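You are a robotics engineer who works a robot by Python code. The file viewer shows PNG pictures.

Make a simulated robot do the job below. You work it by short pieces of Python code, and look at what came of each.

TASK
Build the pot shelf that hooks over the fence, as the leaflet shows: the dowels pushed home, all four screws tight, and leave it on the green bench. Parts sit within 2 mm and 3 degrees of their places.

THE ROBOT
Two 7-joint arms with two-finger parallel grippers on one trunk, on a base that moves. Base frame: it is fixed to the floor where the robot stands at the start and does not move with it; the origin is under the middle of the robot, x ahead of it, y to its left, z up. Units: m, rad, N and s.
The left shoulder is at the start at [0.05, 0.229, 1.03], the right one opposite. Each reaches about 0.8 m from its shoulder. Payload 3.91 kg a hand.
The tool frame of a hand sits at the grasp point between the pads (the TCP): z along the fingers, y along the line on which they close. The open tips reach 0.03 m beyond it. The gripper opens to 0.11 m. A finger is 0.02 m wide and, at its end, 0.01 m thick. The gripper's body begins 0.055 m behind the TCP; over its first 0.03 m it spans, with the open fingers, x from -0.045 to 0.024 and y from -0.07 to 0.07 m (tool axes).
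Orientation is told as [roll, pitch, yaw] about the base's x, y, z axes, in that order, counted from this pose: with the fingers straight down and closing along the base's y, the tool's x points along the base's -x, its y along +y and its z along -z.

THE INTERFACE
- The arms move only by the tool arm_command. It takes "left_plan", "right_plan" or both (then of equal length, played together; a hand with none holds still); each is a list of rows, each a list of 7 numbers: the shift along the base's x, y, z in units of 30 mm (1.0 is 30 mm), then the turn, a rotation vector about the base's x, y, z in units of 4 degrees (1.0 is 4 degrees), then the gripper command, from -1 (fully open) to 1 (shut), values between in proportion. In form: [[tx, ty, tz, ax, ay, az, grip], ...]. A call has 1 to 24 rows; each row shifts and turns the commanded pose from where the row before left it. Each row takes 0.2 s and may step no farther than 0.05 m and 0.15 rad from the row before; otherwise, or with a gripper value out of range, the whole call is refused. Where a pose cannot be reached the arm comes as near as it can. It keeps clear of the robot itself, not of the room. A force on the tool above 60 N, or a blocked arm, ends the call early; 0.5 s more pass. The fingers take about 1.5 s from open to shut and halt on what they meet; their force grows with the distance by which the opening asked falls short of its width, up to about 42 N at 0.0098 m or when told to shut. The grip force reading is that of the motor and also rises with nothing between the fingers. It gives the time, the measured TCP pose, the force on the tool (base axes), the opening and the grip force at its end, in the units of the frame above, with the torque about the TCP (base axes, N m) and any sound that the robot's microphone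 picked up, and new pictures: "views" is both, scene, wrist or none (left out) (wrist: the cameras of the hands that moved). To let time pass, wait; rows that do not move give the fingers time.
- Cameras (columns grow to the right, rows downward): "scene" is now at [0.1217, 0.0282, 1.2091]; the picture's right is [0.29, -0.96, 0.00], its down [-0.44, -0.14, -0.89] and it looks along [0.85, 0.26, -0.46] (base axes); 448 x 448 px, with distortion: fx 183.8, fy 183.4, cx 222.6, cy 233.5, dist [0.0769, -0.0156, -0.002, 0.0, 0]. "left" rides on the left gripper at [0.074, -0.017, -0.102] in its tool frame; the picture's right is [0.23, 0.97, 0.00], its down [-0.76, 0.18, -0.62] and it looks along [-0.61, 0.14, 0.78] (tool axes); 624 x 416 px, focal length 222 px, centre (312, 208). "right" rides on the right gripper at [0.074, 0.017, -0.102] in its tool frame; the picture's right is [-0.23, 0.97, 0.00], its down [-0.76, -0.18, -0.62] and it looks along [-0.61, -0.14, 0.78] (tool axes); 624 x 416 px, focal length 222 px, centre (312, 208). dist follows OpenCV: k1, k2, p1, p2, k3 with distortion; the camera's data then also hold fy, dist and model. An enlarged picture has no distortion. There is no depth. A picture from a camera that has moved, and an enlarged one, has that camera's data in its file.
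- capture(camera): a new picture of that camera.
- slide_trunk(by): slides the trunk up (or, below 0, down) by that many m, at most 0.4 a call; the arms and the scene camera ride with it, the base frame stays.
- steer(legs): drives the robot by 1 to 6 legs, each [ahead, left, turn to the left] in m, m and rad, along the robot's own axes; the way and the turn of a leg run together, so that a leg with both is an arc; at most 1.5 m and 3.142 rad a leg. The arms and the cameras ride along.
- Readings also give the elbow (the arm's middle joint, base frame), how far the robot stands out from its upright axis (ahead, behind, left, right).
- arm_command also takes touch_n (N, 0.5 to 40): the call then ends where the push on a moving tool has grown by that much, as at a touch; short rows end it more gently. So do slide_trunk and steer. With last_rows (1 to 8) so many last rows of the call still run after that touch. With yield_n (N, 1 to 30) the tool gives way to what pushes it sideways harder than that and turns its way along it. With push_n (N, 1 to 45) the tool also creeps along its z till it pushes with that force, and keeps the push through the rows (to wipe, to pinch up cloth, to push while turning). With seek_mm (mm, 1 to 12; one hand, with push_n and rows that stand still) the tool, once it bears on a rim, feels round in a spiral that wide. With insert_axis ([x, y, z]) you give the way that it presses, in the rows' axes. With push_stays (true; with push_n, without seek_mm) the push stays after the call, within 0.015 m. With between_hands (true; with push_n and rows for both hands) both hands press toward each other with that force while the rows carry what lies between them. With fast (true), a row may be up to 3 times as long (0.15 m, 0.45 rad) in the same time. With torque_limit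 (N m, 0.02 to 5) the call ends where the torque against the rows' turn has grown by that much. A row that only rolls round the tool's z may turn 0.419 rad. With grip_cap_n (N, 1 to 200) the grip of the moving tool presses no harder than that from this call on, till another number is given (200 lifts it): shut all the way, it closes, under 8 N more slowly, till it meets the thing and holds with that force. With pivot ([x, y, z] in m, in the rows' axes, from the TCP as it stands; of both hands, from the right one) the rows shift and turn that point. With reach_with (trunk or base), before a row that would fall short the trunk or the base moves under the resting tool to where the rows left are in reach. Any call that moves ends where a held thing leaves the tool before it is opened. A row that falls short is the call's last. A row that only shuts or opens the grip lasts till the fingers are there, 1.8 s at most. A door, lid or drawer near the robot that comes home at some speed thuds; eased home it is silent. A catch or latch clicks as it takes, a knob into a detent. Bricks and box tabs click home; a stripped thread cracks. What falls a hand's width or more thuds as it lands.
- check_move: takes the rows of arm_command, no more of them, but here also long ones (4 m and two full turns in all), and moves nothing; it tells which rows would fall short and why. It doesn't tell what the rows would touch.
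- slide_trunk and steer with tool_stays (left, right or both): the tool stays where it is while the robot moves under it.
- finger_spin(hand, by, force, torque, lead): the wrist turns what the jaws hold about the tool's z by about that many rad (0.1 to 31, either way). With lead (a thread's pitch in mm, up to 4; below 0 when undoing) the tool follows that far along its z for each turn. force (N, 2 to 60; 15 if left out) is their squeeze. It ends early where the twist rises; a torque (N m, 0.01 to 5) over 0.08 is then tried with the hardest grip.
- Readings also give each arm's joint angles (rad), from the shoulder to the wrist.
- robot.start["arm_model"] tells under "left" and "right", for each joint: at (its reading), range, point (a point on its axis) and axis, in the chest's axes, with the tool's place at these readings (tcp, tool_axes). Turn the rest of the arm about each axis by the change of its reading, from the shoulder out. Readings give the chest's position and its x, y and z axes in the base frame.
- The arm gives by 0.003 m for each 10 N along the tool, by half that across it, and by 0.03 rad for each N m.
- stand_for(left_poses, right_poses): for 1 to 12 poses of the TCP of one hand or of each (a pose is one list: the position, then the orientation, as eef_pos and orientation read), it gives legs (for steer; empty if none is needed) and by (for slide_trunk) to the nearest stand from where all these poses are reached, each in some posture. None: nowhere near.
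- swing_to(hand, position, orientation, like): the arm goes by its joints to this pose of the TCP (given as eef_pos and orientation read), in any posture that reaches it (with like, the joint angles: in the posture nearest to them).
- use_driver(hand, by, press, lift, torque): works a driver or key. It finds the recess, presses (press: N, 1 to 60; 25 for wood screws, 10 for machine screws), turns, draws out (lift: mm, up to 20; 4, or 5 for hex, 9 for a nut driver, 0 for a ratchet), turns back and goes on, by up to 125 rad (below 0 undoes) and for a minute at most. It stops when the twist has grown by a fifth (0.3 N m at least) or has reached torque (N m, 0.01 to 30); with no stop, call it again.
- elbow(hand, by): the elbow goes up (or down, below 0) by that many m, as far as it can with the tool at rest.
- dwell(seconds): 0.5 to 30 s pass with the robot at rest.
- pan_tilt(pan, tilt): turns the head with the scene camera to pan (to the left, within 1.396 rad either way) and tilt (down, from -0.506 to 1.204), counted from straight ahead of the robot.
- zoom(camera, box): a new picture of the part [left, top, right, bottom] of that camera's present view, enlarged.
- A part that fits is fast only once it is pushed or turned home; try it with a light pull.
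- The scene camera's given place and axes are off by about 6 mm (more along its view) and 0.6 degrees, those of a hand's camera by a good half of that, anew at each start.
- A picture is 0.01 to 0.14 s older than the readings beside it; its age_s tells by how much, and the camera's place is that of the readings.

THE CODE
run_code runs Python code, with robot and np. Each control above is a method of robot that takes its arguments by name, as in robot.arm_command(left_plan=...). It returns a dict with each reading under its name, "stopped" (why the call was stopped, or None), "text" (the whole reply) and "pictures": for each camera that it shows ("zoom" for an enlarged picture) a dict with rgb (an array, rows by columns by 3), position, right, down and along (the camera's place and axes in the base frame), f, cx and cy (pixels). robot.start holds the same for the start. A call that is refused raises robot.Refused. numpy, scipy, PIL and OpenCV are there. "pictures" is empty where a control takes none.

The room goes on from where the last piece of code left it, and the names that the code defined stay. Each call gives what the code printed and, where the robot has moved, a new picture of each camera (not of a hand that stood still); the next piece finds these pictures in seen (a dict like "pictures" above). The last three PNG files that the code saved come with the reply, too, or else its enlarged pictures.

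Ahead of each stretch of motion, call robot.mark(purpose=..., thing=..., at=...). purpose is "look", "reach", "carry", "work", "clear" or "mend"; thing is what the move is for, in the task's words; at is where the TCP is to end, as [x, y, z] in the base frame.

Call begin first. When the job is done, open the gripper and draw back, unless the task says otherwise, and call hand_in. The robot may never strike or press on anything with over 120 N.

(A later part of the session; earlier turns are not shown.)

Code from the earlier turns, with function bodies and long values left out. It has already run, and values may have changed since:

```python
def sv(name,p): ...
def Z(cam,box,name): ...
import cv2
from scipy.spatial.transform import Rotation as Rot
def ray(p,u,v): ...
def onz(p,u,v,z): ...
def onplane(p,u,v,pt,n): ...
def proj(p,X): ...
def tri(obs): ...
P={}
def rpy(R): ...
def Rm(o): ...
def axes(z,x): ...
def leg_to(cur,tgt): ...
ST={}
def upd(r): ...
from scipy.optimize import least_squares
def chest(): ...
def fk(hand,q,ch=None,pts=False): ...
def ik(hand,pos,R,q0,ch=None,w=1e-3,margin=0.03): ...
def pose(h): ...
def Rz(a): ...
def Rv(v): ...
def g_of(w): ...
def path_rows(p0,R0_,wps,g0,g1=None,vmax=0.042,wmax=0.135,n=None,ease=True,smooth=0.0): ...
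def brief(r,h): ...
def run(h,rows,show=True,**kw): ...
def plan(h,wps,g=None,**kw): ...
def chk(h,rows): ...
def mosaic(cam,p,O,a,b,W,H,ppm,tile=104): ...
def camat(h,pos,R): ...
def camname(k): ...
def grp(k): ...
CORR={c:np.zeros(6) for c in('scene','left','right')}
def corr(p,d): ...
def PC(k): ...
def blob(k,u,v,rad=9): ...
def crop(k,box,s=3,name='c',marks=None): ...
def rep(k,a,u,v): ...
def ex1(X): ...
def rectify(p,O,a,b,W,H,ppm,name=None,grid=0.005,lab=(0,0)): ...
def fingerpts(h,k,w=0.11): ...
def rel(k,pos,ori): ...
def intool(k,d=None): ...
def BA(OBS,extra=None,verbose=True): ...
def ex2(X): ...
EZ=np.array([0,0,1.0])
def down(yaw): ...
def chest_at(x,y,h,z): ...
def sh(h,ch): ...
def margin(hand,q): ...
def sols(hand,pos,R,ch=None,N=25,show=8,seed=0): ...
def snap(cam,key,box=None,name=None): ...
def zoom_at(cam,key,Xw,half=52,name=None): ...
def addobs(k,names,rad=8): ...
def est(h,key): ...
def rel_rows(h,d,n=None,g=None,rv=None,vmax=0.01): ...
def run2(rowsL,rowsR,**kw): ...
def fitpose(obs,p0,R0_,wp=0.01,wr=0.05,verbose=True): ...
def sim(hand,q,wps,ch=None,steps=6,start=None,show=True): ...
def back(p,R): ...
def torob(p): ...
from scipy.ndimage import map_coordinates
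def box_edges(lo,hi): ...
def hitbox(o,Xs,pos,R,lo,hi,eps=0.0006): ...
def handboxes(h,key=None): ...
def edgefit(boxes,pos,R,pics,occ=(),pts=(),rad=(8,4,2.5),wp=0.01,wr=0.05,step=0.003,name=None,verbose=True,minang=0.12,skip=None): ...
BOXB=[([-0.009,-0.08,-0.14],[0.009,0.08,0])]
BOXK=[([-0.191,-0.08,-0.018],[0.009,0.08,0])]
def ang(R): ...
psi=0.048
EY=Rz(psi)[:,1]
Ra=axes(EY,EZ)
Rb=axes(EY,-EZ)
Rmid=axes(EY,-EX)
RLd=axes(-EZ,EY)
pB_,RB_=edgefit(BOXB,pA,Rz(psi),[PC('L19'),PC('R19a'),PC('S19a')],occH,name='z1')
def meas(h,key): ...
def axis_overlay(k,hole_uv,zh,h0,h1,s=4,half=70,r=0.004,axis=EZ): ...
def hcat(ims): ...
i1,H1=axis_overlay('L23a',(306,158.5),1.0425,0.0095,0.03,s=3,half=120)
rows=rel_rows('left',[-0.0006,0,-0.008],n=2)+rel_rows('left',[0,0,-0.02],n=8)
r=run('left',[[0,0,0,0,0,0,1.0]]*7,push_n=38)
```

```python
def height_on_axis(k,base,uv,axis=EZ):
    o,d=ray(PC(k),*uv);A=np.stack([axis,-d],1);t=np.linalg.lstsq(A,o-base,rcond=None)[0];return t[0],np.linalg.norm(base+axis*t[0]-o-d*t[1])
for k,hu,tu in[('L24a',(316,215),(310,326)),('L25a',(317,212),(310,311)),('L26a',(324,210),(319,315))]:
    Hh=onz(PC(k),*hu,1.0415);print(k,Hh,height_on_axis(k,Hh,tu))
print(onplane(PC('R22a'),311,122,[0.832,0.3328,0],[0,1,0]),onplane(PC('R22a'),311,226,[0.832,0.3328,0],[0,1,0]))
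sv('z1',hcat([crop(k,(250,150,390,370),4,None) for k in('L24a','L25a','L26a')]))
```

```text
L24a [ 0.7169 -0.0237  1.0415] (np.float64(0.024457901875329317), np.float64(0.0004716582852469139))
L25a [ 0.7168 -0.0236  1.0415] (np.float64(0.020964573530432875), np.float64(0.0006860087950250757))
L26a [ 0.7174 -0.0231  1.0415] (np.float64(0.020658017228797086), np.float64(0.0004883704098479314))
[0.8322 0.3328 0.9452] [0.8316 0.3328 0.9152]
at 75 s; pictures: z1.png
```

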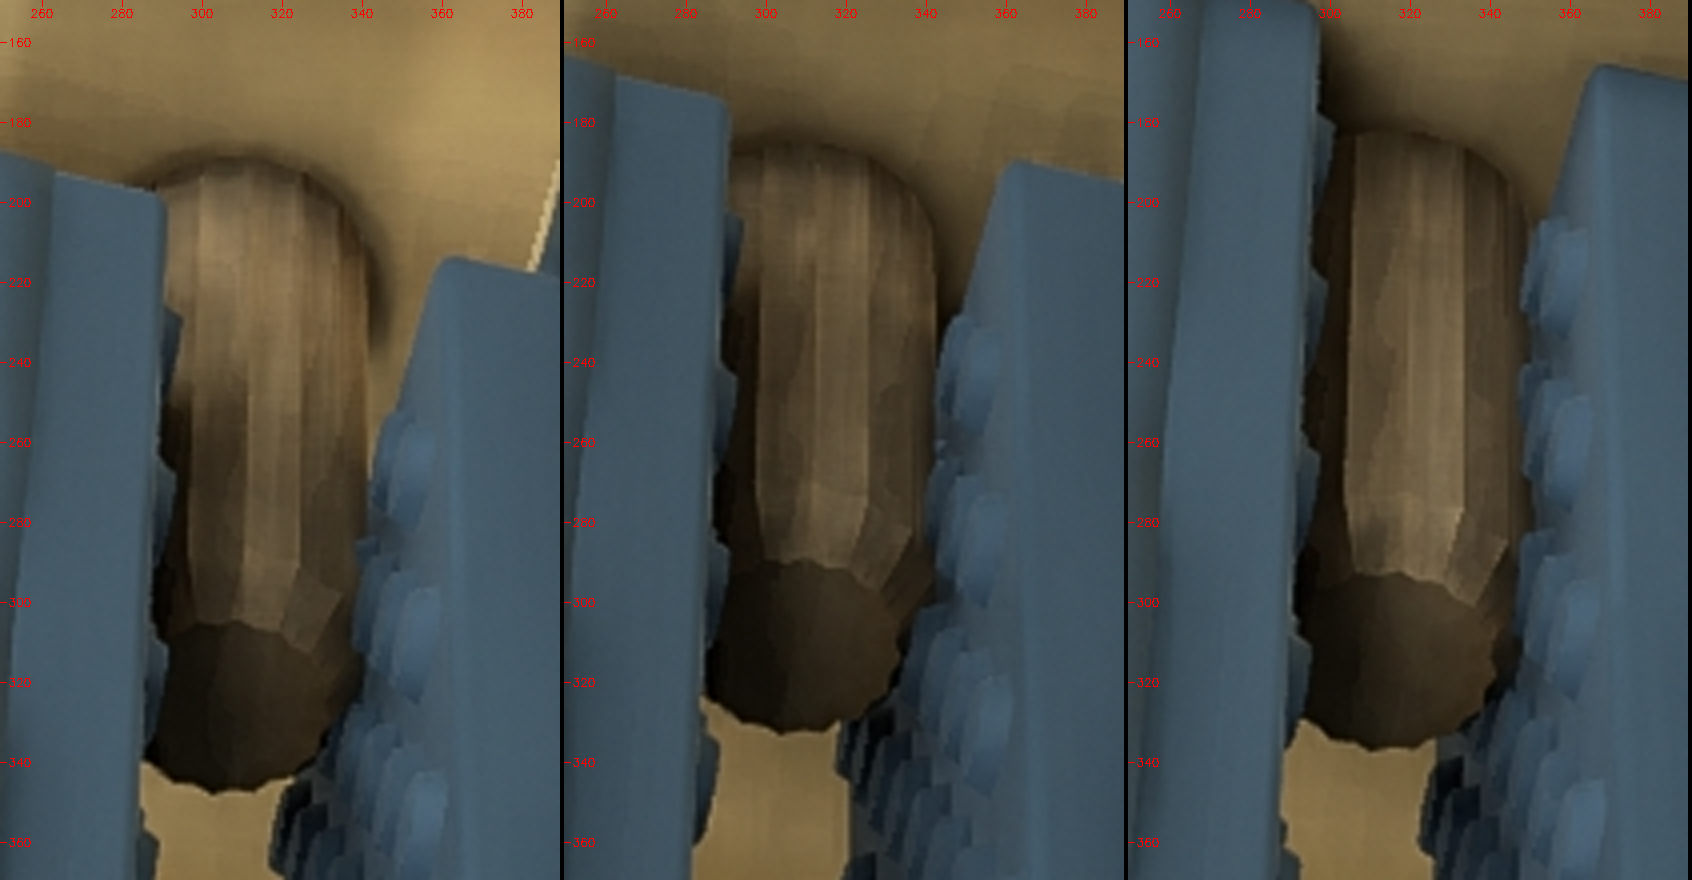

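```python
rows=rel_rows('left',[0,0.001,0.010],n=1)+rel_rows('left',[0,0,0],n=1,g=g_of(0.014))+rel_rows('left',[0,0.002,0.024],n=3,g=g_of(0.014))
r=run('left',rows)
r=run('left',[[0,0,0,0,0,0,1.0]])
snap('left','L27');zoom_at('left','L27a',[H1+[0,0,0.02]],52,'z1');zoom_at('scene','S27a',[H1],38,'z2');
```

```text
t=76.6 stop=None 
 left pos=[0.7182, -0.0215, 1.0898] ori=[0.004, -0.006, -1.53] F=[0.5, -0.3, 0.5] M=[0.01, 0.01, -0.04] w=0.0142 gf=0.1 q=[1.487, 0.208, -1.401, 1.599, 1.489, -1.719, -0.133] el=[0.6462, 0.266, 1.2334]
 extra {"left joints allow a turn about the tool's z of": [2.793, -3.142]}
t=77.1 stop=None 
 left pos=[0.7164, -0.0231, 1.0907] ori=[0.002, -0.006, -1.53] F=[0.4, -0.2, 2.6] M=[-0.06, 0.03, -0.06] w=0.0045 gf=42.4 q=[1.489, 0.208, -1.4, 1.599, 1.491, -1.721, -0.134] el=[0.6451, 0.2663, 1.2377]
 extra {'left_mean force': [-0.1, 0.05, 1.11], 'right_mean force': [0.2, -0.33, -0.35], "left joints allow a turn about the tool's z of": [2.793, -3.142]}
at 77 s; pictures: scene, right, left, z1.png, z2.png
```

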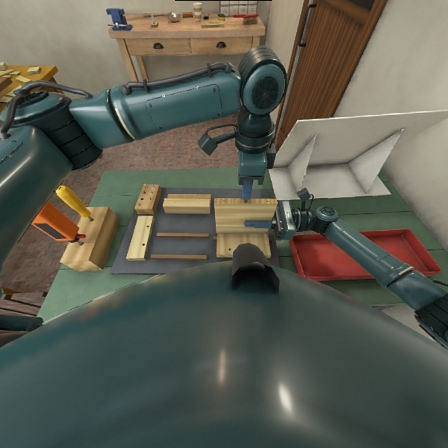

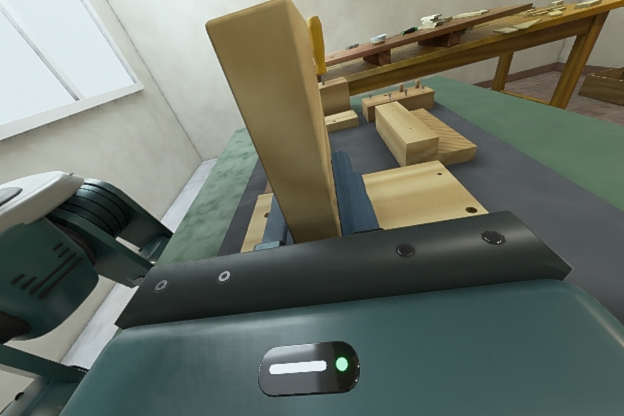

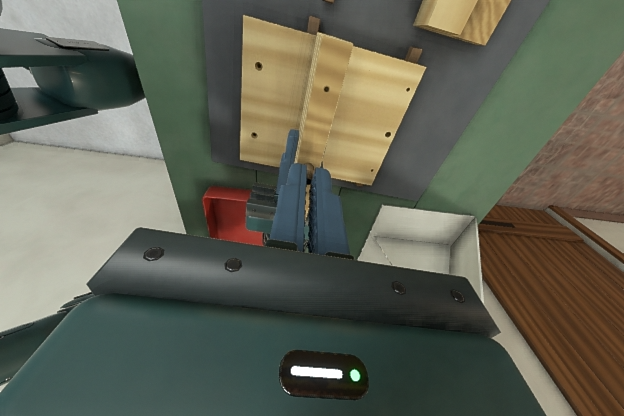

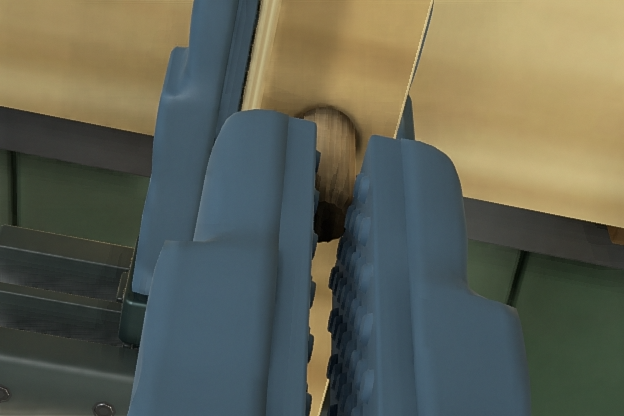

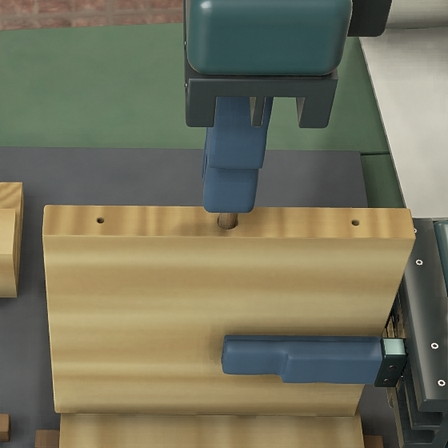

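```python
r=run('left',rel_rows('left',[-0.0003,-0.0005,0.005],n=1)+rel_rows('left',[0,0,0],n=1))
if r['left_width']<0.002:
    r=run('left',[[0,0,0,0,0,0,1.0]]*10,push_n=44)
snap('left','L28');zoom_at('left','L28a',[H1+[0,0,0.02]],52,'z1');zoom_at('scene','S28a',[H1],38,'z2');
```

```text
t=77.8 stop=None 
 left pos=[0.7171, -0.0235, 1.0919] ori=[0.005, -0.002, -1.528] F=[0.7, -0.3, -5.3] M=[0.08, -0.04, -0.04] w=0.0043 gf=42.5 q=[1.503, 0.201, -1.389, 1.595, 1.503, -1.738, -0.129] el=[0.6447, 0.2642, 1.2312]
 extra {"left joints allow a turn about the tool's z of": [2.793, -3.142]}
at 78 s; pictures: scene, right, z1.png, z2.png
```

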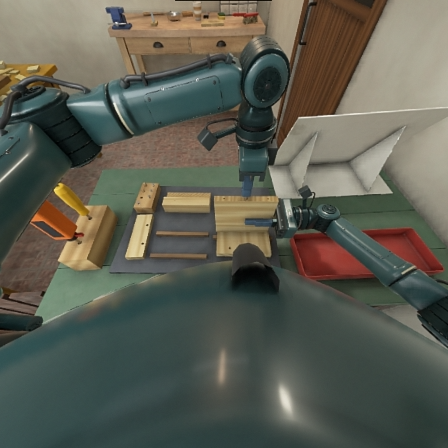

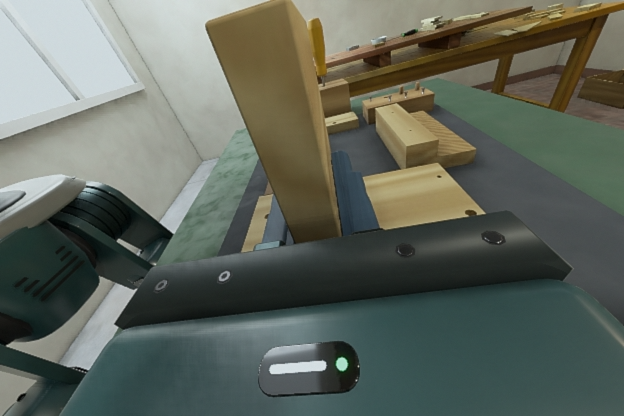

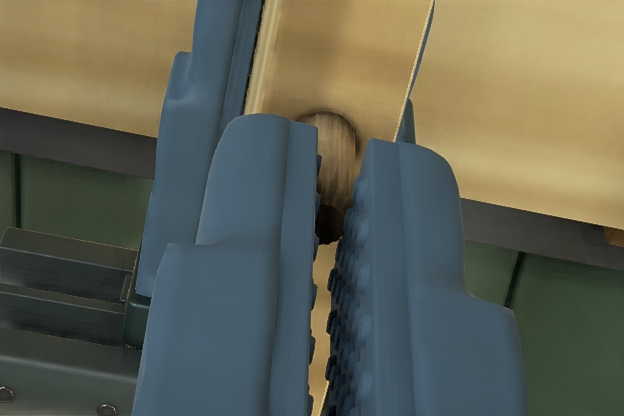

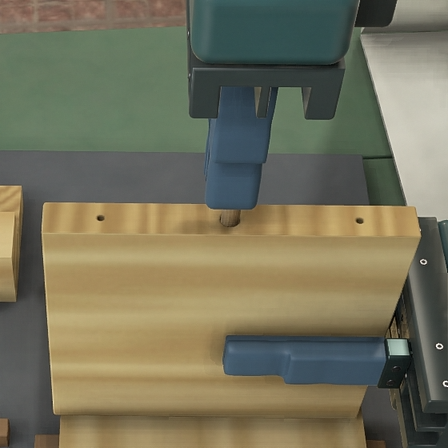

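```python
r=run('left',rel_rows('left',[0,0,0],n=1,g=g_of(0.011))+rel_rows('left',[0,0,0.003],n=1,g=g_of(0.011))+[[0,0,0,0,0,0,1.0]])
if r['left_width']<0.002:
    r=run('left',[[0,0,0,0,0,0,1.0]]*10,push_n=44);brief(r,'right')
snap('left','L28');zoom_at('left','L28a',[H1+[0,0,0.02]],52,'z1');zoom_at('scene','S28a',[H1],38,'z2');
```

```text
t=79.3 stop=None 
 left pos=[0.7156, -0.0226, 1.0952] ori=[0.002, -0.003, -1.532] F=[-1.0, 0.2, 0.7] M=[-0.02, -0.03, 0.01] w=0.0 gf=30.2 q=[1.506, 0.202, -1.384, 1.599, 1.508, -1.742, -0.127] el=[0.6481, 0.2677, 1.2359]
 extra {"left joints allow a turn about the tool's z of": [2.793, -3.142]}
t=81.7 stop=None 
 left pos=[0.7144, -0.0221, 1.0825] ori=[0.017, -0.011, -1.531] F=[-2.1, 4.7, 43.1] M=[0.06, 0.01, 0.0] w=0.0 gf=30.0 q=[1.48, 0.208, -1.396, 1.607, 1.471, -1.717, -0.129] el=[0.6468, 0.2674, 1.2273]
 extra {'left_mean force': [-1.85, 3.62, 29.92], 'right_mean force': [4.88, 0.14, 0.08], "left joints allow a turn about the tool's z of": [2.793, -3.142]}
t=81.7 stop=None 
 right pos=[0.7196, -0.0574, 0.964] ori=[-0.077, 1.568, -1.602] F=[5.8, 0.8, 0.0] M=[0.05, 0.02, 0.09] w=0.0176 gf=42.1 q=[0.501, 0.565, -0.815, 1.396, 2.389, -1.096, 1.415] el=[0.4671, -0.3822, 1.0192]
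 extra {'left_mean force': [-1.85, 3.62, 29.92], 'right_mean force': [4.88, 0.14, 0.08], "left joints allow a turn about the tool's z of": [2.793, -3.142]}
at 82 s; pictures: scene, right, left, z1.png, z2.png
```

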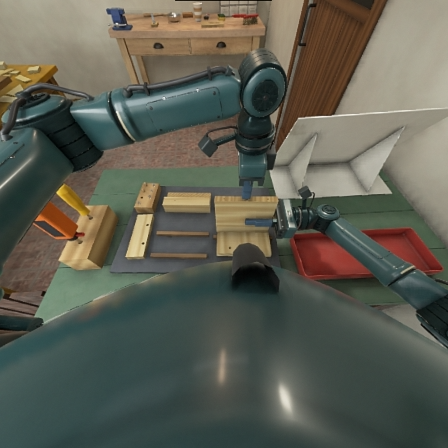

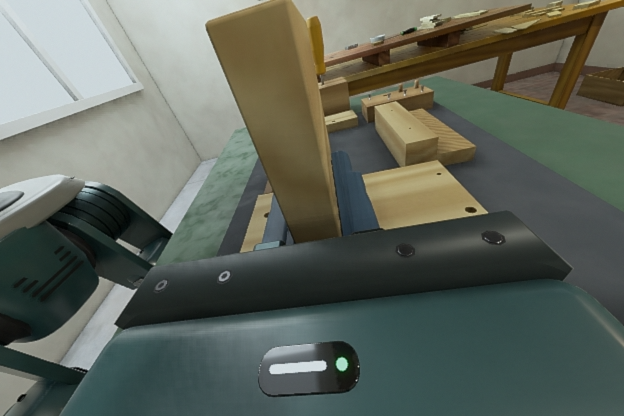

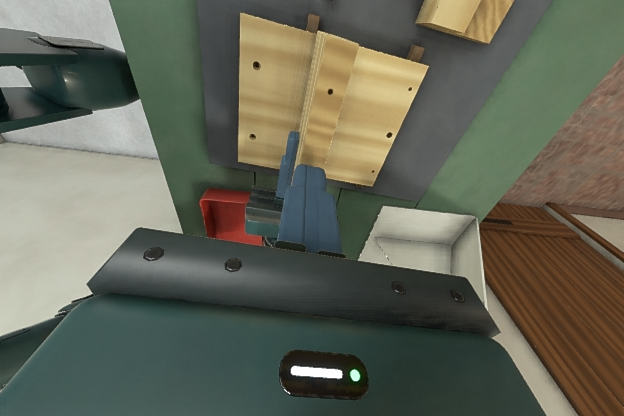

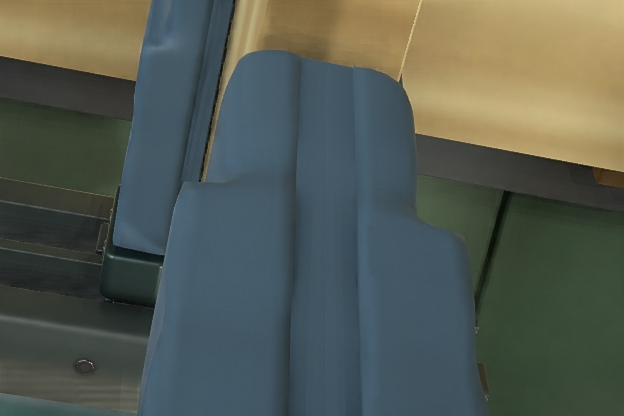

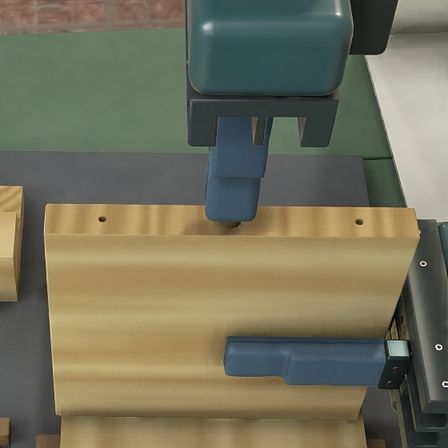

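```python
snap('scene','S28z',[210,160,286,236])
r=run('left',rel_rows('left',[0,0,-0.004],n=3)+rel_rows('left',[0,0,0],n=3))
snap('scene','S29z',[210,160,286,236])
sv('z1',hcat([crop(k,(170,160,290,260),6,None) for k in('S28z','S29z')]))
```

```text
t=82.9 stop=None 
 left pos=[0.7142, -0.022, 1.0824] ori=[0.022, -0.014, -1.531] F=[-3.1, 4.2, 48.7] M=[0.02, 0.0, -0.04] w=0.0 gf=30.3 q=[1.477, 0.211, -1.395, 1.611, 1.468, -1.712, -0.129] el=[0.6468, 0.2675, 1.2234]
 extra {'left_mean force': [-2.4, 4.14, 49.53], 'right_mean force': [6.77, -0.06, -0.15], "left joints allow a turn about the tool's z of": [2.793, -3.142]}
at 83 s; pictures: scene, right, z1.png
```

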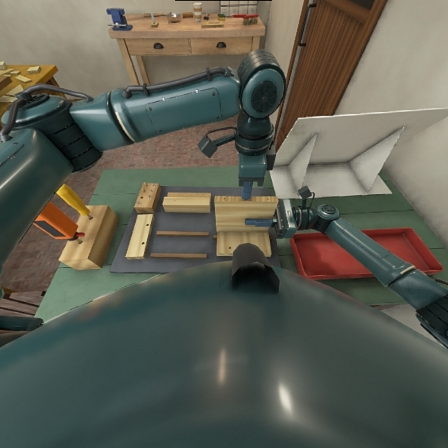

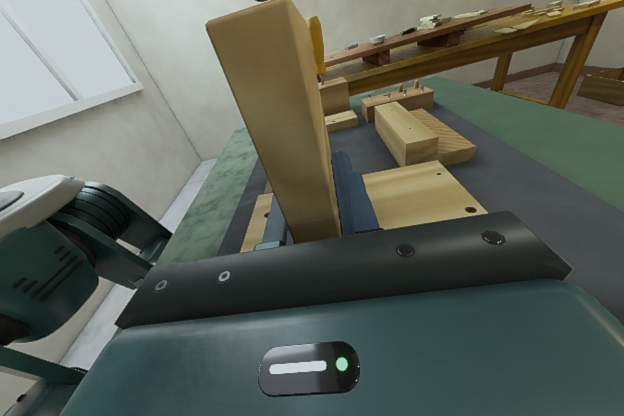

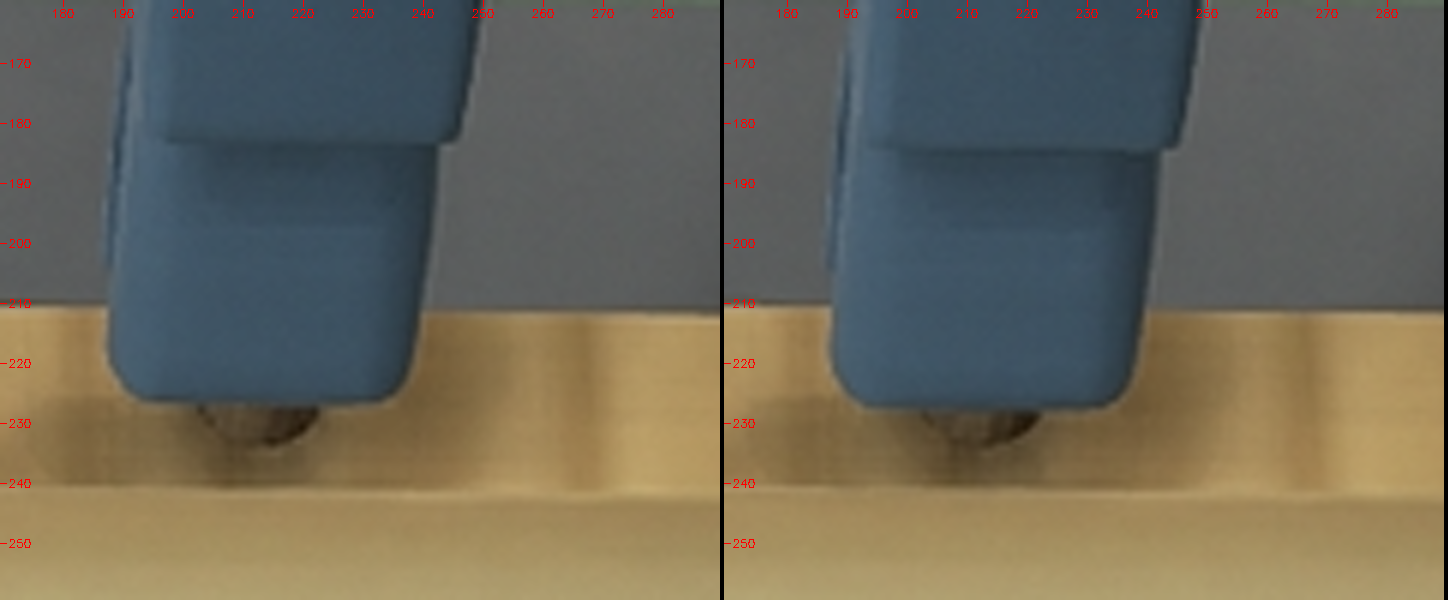

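```python
robot.mark(purpose='clear',thing='dowel',at=[0.80,0.13,1.13])
p0,R0_=pose('left')
rows=rel_rows('left',[0,0,0.025],n=1)+path_rows(p0,R0_,[(p0+[0,0.005,0.025],RLd),([0.76,0.08,1.14],RLd),([0.815,0.13,1.13],RLd)],1.0,vmax=0.035)
r=run('left',rows);brief(r,'right')
snap('left','L30');snap('right','R30');snap('scene','S30')
zoom_at('scene','S30a',[pB_-EZ*0.06],50);zoom_at('scene','S30b',[pB_],38,'z2')
occH=handboxes('left')+handboxes('right')
pB_,RB_=edgefit(BOXB,pB_,RB_,[PC('L30'),PC('R30'),PC('S30a')],occH,name='z1');print(pB_,ang(RB_))
pr,Rr=meas('right','R30');print('B in right tool',Rr.T@(pB_-pr),Rot.from_matrix(Rr.T@RB_@axes(EY,EZ).T@Rz(psi)).as_rotvec() if 0 else ang(RB_@(Rr@Ra.T@Rz(psi)).T))
```

```text
t=85.2 stop=None 
 left pos=[0.8179, 0.1274, 1.1305] ori=[-0.019, 0.014, -1.524] F=[-0.3, 0.0, -0.5] M=[0.03, 0.03, -0.01] w=0.0 gf=30.6 q=[1.595, 0.475, -1.389, 1.368, 1.562, -1.785, -0.611] el=[0.6217, 0.3458, 1.2632]
 extra {"left joints allow a turn about the tool's z of": [2.269, -3.491]}
t=85.2 stop=None 
 right pos=[0.7195, -0.0573, 0.9641] ori=[-0.219, 1.568, -1.739] F=[0.4, 0.4, 0.1] M=[0.06, 0.0, -0.03] w=0.0176 gf=42.0 q=[0.497, 0.564, -0.817, 1.396, 2.386, -1.096, 1.408] el=[0.4656, -0.3868, 1.0216]
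 extra {"left joints allow a turn about the tool's z of": [2.269, -3.491]}
fit n 400 med 0.29 moved [ 1.1  0.6 -1.7 -1.4 -3.4 -2.7] sd [0.08 0.09 0.1  1.12 1.2  0.92]
[ 0.7171 -0.0246  1.0411] [ 0.5915 -1.2138 52.2969]
B in right tool [ 0.0765 -0.0004  0.0337] [ 2.8211 -1.587   1.538 ]
at 85 s; pictures: scene, right, left, z2.png, z1.png
```

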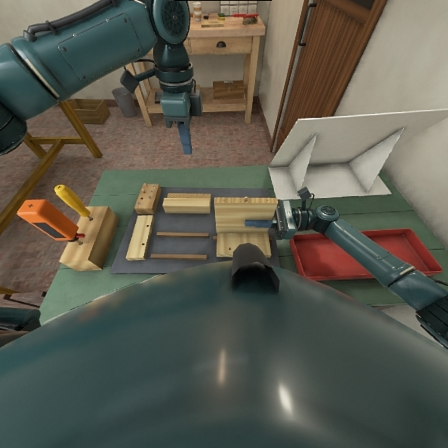

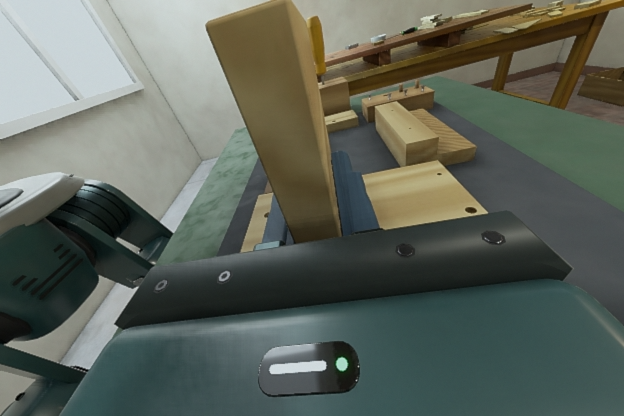

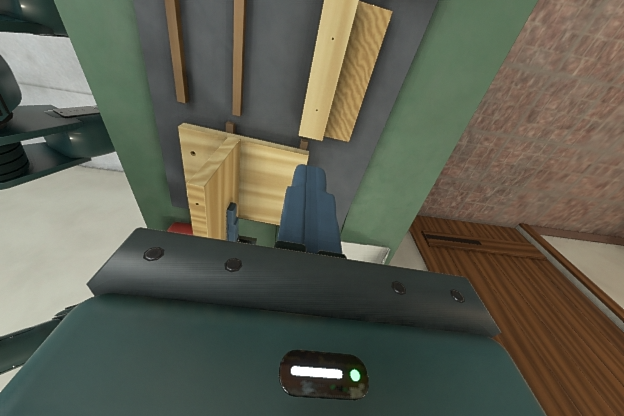

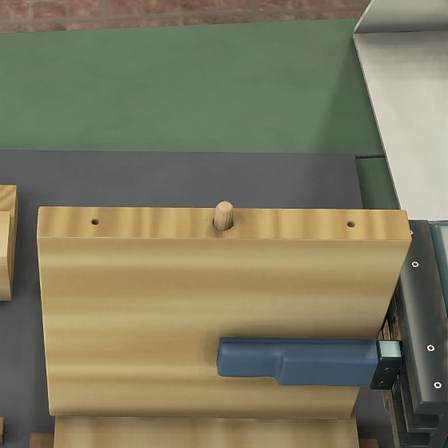

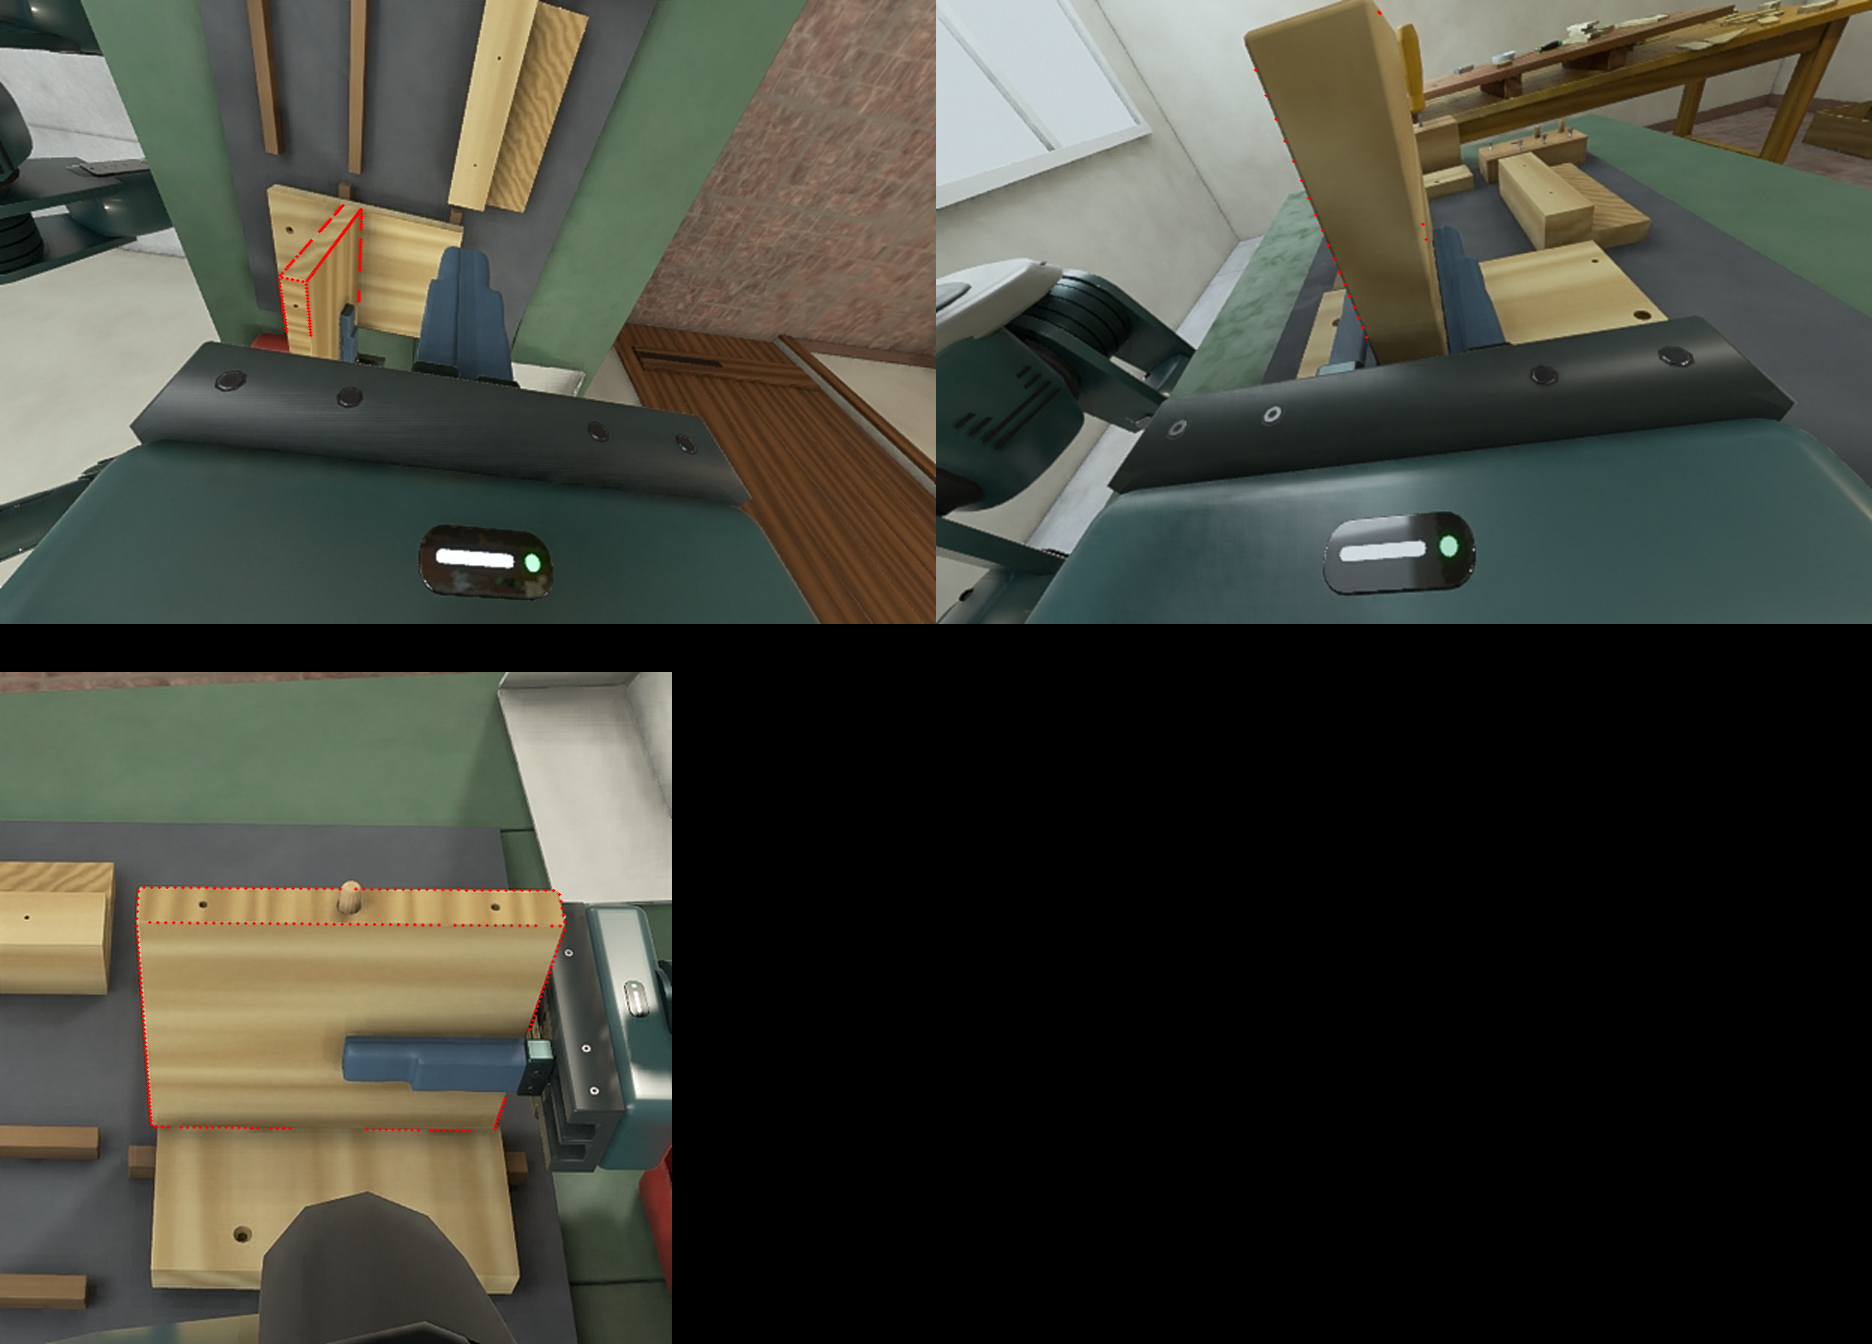

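```python
Hh=onz(PC('S30b'),*((np.array(blob('S30b',95,222,6))+blob('S30b',351,224,6))/2),1.0415);print('protrusion',height_on_axis('S30b',Hh,(224.5,208)))
Bt=Rr.T@(pB_-pr);RBt=Rr.T@RB_   # B in the right tool
pK_,RK_=edgefit(BOXK,[0.825,-0.0225,0.9018],Rz(psi),[PC('L30'),PC('R30'),PC('S30a')],occH+[(pB_,RB_,*BOXB[0])],pts=[(PC('R30'),[0,0,0],*blob('R30',472,210,7)),(PC('R30'),[0,0.055,0],*blob('R30',440,174,3))]);print(pK_,ang(RK_))
FLIP=Rv([0,np.pi,0])
def tool_for(pB,RB): 
    R=RB@RBt.T;return pB-R@Bt,R
pb,Rbb=tool_for(np.array([pK_[0],pK_[1],0.9018+0.017]),Rz(ang(RK_)[2]/1000)@FLIP)
print(pb,ang(Rbb@Rb.T))
rows=plan('right',[(pr+[0,0,0.025],Rv(-EY*0.15)@Ra),([0.775,-0.057,1.02],Rmid),(pb+[-0.005,0,0.012],Rv(EY*0.3)@Rbb),(pb,Rbb)],vmax=0.03,wmax=0.14)
c=chk('right',rows);print(len(rows))
```

```text
protrusion (np.float64(0.009019379100040794), np.float64(5.831641232569075e-05))
fit n 380 med 0.41 moved [-0.5  1.3  0.9  1.5 -7.   8.3] sd [0.11 0.18 0.26 3.26 1.71 1.14]
[ 0.8245 -0.0212  0.9027] [ 1.1709 -7.0787 56.296 ]
[ 0.8262 -0.0551  0.9952] [2.6527 1.8566 9.8364]
every row is in reach
24
at 85 s; pictures: scene
```

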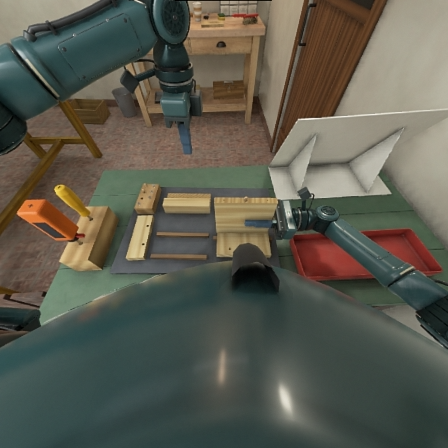

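```python
pb,Rbb=tool_for(np.array([0.825,-0.022,0.9018+0.017]),Rz(0.051)@FLIP)
robot.mark(purpose='carry',thing='floor board',at=list(pb))
rows=plan('right',[(pr+[0,0,0.025],Rv(-EY*0.15)@Ra),([0.775,-0.057,1.02],Rmid),(pb+[-0.005,0,0.012],Rv(EY*0.3)@Rbb),(pb,Rbb)],vmax=0.03,wmax=0.14)
r=run('right',rows)
snap('left','L31');snap('right','R31');snap('scene','S31')
Kd=np.array([0.825,-0.022,0.9018])
zoom_at('scene','S31a',[Kd+[-0.02,0,0.03]],50,'z1');zoom_at('scene','S31b',[Kd],38);zoom_at('right','R31a',[Kd],52,'z2');zoom_at('left','L31a',[Kd+EY*0.08],70,'z3')
```

```text
t=90.3 stop=None 
 right pos=[0.8266, -0.0591, 0.9944] ori=[2.006, -1.565, -0.382] F=[-0.3, 0.2, -2.1] M=[-0.09, -0.04, -0.04] w=0.0176 gf=41.6 q=[0.702, 0.19, -0.384, 0.883, 1.963, -1.478, -1.621] el=[0.5417, -0.288, 1.0287]
 extra {"right joints allow a turn about the tool's z of": [4.887, -1.396]}
at 90 s; pictures: scene, right, z1.png, z2.png, z3.png
```

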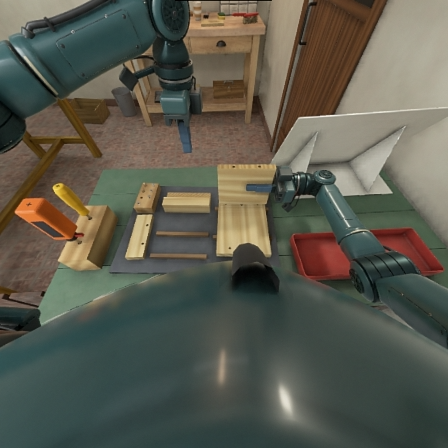

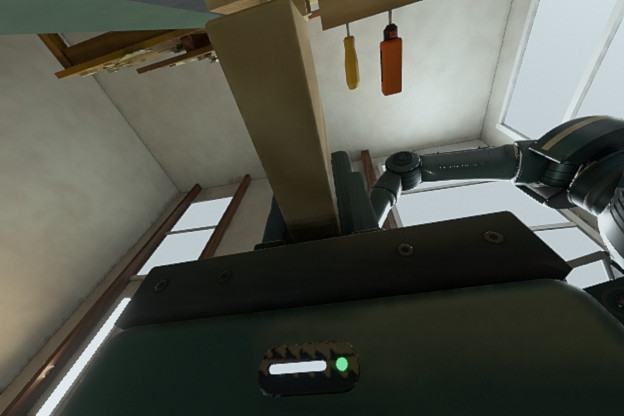

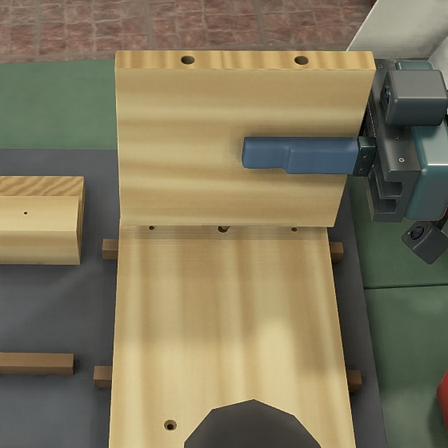

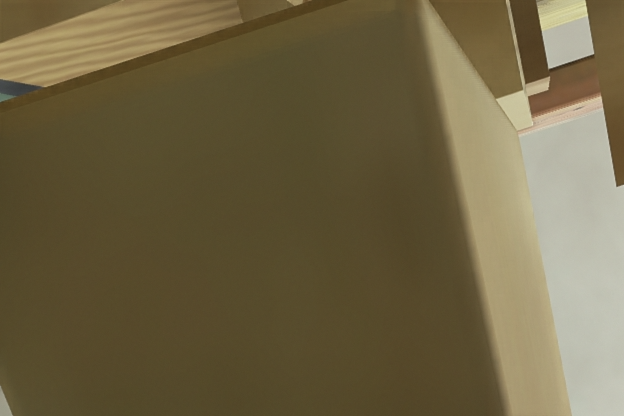

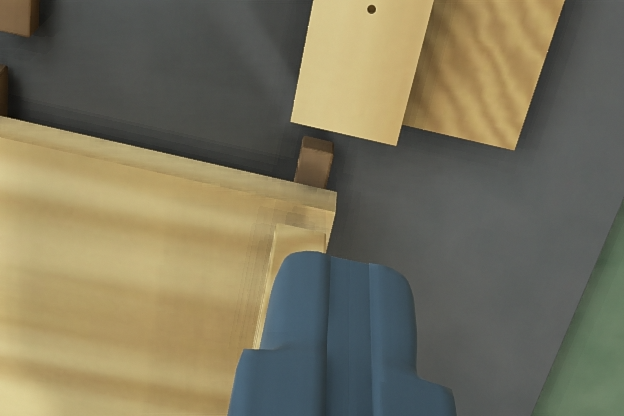

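```python
def find_edges(p,boxes,pc,Rc,occ,rr,step=0.003,skip=None,thr=7):
    im=p.setdefault('_b',None)
    if im is None: im=p['_b']=cv2.GaussianBlur(p['rgb'].astype(np.float32),(0,0),0.7)
    H,W=im.shape[:2];ms=[];ds=[]
    for lo,hi in boxes:
        for a,b,n1,n2 in box_edges(lo,hi):
            if skip and skip(a,b): continue
            L=np.linalg.norm(b-a);n=max(5,int(L/step));m=a+np.linspace(0.002/L,1-0.002/L,n)[:,None]*(b-a)
            Xw=pc+m@Rc.T;v=p['position']-Xw;v/=np.linalg.norm(v,axis=1)[:,None]
            c1,c2=v@(Rc@n1),v@(Rc@n2);ok=((c1>0)|(c2>0))&(np.abs(c1)>0.03)&(np.abs(c2)>0.03)&((Xw-p['position'])@p['along']>0.02)
            for lo2,hi2 in boxes: ok&=~hitbox(p['position'],Xw,pc,Rc,lo2,hi2)
            for o in occ: ok&=~hitbox(p['position'],Xw,*o)
            ms+=list(m[ok]);ds+=[(b-a)/L]*int(ok.sum())
    if not ms: return None
    ms=np.array(ms);ds=np.array(ds);uv=proj(p,pc+ms@Rc.T);t=proj(p,pc+(ms+ds*0.001)@Rc.T)-uv;t/=np.linalg.norm(t,axis=1)[:,None];nn=np.stack([-t[:,1],t[:,0]],1)
    ok=(uv[:,0]>rr+3)&(uv[:,0]<W-rr-4)&(uv[:,1]>rr+3)&(uv[:,1]<H-rr-4);ms,uv,t,nn=ms[ok],uv[ok],t[ok],nn[ok]
    if len(ms)==0: return None
    ss=np.arange(-rr-1,rr+1.01,0.25);prof=0
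    for k in(-2,-1,0,1,2):
        q=uv[:,None]+nn[:,None]*ss[None,:,None]+t[:,None]*k
        prof=prof+np.stack([map_coordinates(im[...,c_],[q[...,1],q[...,0]],order=1) for c_ in range(3)],-1)/5
    gr=np.linalg.norm(prof[:,4:]-prof[:,:-4],axis=2);s2=ss[2:-2];sc=gr*np.exp(-0.5*(s2/(rr*1.0))**2);j=sc.argmax(1)
    jj=np.clip(j,2,len(s2)-3);i=np.arange(len(j));wv=np.stack([gr[i,jj+d] for d in(-2,0,2)],1);den=wv[:,0]-2*wv[:,1]+wv[:,2]
    off=s2[jj]+np.clip(0.25*(wv[:,0]-wv[:,2])/np.minimum(den,-1e-6),-0.5,0.5);ok=(gr[i,j]>thr)&(j>1)&(j<len(s2)-2)
    if ok.sum()==0: return None
    mmpx=np.linalg.norm(pc+ms[ok]@Rc.T-p['position'],axis=1)/p['f']   # metres per pixel
    sig=np.hypot(0.5,0.00025/mmpx)
    return ms[ok],(uv+nn*off[:,None])[ok],nn[ok],np.clip(gr[i,j][ok]/30,0.3,1)/sig
def hand_occ():
    out=[]
    for h in('left','right'):
        pp,R=pose(h);w=max(ST[h+'_width']/2,0);m=0.002
        out+=[(pp,R,[-0.01-m,w+0.001,-0.06],[0.01+m,w+0.015+m,0.03+m]),(pp,R,[-0.01-m,-w-0.015-m,-0.06],[0.01+m,-w-0.001,0.03+m]),(pp,R,[-0.027,-0.072,-0.095],[0.025,0.072,-0.053]),(pp,R,[-0.04,-0.04,-0.24],[0.036,0.04,-0.11])]
    return out
def multifit(objs,keys,pts=(),occ=None,rad=(7,4,2.5),name=None,cs=(0.0009,0.0012),verbose=True,scale=1.5):
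    """objs: dict name -> dict(boxes,pos,R,sig(6), skip); pts: (key,obj,model point,u,v)"""
    occ=hand_occ() if occ is None else occ
    on=list(objs);gs=sorted({grp(k) for k in keys}|{grp(q[0]) for q in pts});x=np.zeros(6*(len(on)+len(gs)))
    def st(x):
        O={n:(np.array(objs[n]['pos'])+x[6*i:6*i+3],Rv(x[6*i+3:6*i+6])@objs[n]['R']) for i,n in enumerate(on)}
        G={g:x[6*(len(on)+i):6*(len(on)+i)+6] for i,g in enumerate(gs)}
        return O,{k:corr(P[k],CORR[camname(k)]+G[grp(k)]) for k in set(keys)|{q[0] for q in pts}}
    sig=np.concatenate([objs[n].get('sig',[0.01]*3+[0.05]*3) for n in on]+[[cs[0]]*3+[cs[1]]*3]*len(gs))
    for rr in rad:
        O,C=st(x);M={}
        for k in keys:
            for n in on:
                oc=list(occ)+[(*O[m],*b) for m in on if m!=n for b in objs[m]['boxes']]
                m=find_edges(C[k],objs[n]['boxes'],*O[n],oc,rr,skip=objs[n].get('skip'))
                if m is not None: M[k,n]=m
        fs=max(1.0,rr/2.5)
        def f(x):
            O,C=st(x);res=[]
            for (k,n),m in M.items():
                e=((proj(C[k],O[n][0]+m[0]@O[n][1].T)-m[1])*m[2]).sum(1)*m[3]
                res.append(np.sign(e)*fs*np.sqrt(np.log1p((e/fs)**2))*0.6)
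            for k,n,m,u,v in pts: res.append((proj(C[k],O[n][0]+O[n][1]@np.array(m))[0]-[u,v])/0.5)
            return np.concatenate(res+[x/sig])
        s=least_squares(f,x,x_scale=1e-3,max_nfev=30);x=s.x
    O,C=st(x);cov=np.linalg.pinv(s.jac.T@s.jac)
    if verbose:
        print('n',len(s.fun),'med',np.median(np.abs(s.fun)).round(2),{g:(x[6*(len(on)+i):][:6]*1000).round(1).tolist() for i,g in enumerate(gs)})
        for i,n in enumerate(on): print(n,O[n][0],'moved',(x[6*i:6*i+6]*1000).round(1),'sd',(np.sqrt(np.diag(cov))[6*i:6*i+6]*1000).round(2))
    if name:
        ims=[]
        for k in keys:
            im=cv2.resize(P[k]['rgb'],None,fx=scale,fy=scale,interpolation=cv2.INTER_CUBIC).copy()
            for i,n in enumerate(on):
                if (k,n) in M:
                    for u,v in proj(C[k],O[n][0]+M[k,n][0]@O[n][1].T): cv2.circle(im,(int((u+0.5)*scale*4),int((v+0.5)*scale*4)),4,[(255,0,0),(0,60,255),(0,200,0),(255,0,255)][i%4],-1,cv2.LINE_AA,2)
            ims.append(im)
        rowsI=[hcat(ims[i:i+2]) for i in range(0,len(ims),2)];Wm=max(r_.shape[1] for r_ in rowsI)
        sv(name,np.vstack([np.pad(r_,((0,0),(0,Wm-r_.shape[1]),(0,0))) for r_ in rowsI]))
    return O
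def B_now(key):
    pr,Rr=meas('right',key);return pr+Rr@Bt,Rr@RBt
FLAT=[0.01,0.01,0.0005,0.0008,0.0008,0.05]
def fitBK(i,keys,pts,name='z1'):
    pb_,Rb_=B_now(f'R{i}')
    O=multifit({'B':dict(boxes=BOXB,pos=pb_,R=Rb_,sig=[0.002]*3+[0.005]*3),'K':dict(boxes=BOXK,pos=Kd,R=Rz(0.051),sig=FLAT)},keys,pts,name=name)
    (pb_,Rb_),(pk_,Rk_)=O['B'],O['K']
    print('B in K',(Rk_.T@(pb_-pk_)*1000).round(2),'angles',ang(Rk_.T@Rb_@FLIP.T).round(1),'K yaw',ang(Rk_)[2].round(1));return O
pts=[('S31a','K',[0,0.055,0],*blob('S31a',151,228,3)),('S31a','K',[0,-0.055,0],*blob('S31a',294,229,3)),('S31a','B',[0,0.035,-0.14],*blob('S31a',188,60,8)),('S31a','B',[0,-0.035,-0.14],*blob('S31a',302,60,8))]
print(pts)
O=fitBK(31,['S31a','L31','L31a','R31'],pts)
```

```text
[('S31a', 'K', [0, 0.055, 0], np.float64(151.11764705882354), np.float64(227.41176470588235)), ('S31a', 'K', [0, -0.055, 0], np.float64(293.95), np.float64(229.0)), ('S31a', 'B', [0, 0.035, -0.14], np.float64(187.06451612903226), np.float64(59.73118279569893)), ('S31a', 'B', [0, -0.035, -0.14], np.float64(300.8529411764706), np.float64(59.990196078431374))]
n 815 med 0.16 {'L31': [0.1, -0.2, -0.7, -0.4, 0.1, -1.0], 'R31': [0.0, 1.0, -1.4, 0.1, 0.0, 0.1], 'S31': [-0.8, 0.1, 0.5, 0.6, -0.4, 0.9]}
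B [ 0.824  -0.023   0.9156] moved [-0.5  1.6 -1.8  3.4  3.3  2.8] sd [0.56 0.59 0.46 1.69 1.98 2.25]
K [ 0.8247 -0.0215  0.902 ] moved [-0.3  0.5  0.2  0.2  0.1 -3.3] sd [0.61 0.59 0.38 0.77 0.78 1.19]
B in K [-0.8  -1.47 13.63] angles [2.3 6.2 7.2] K yaw 47.7
at 90 s; pictures: z1.png
```

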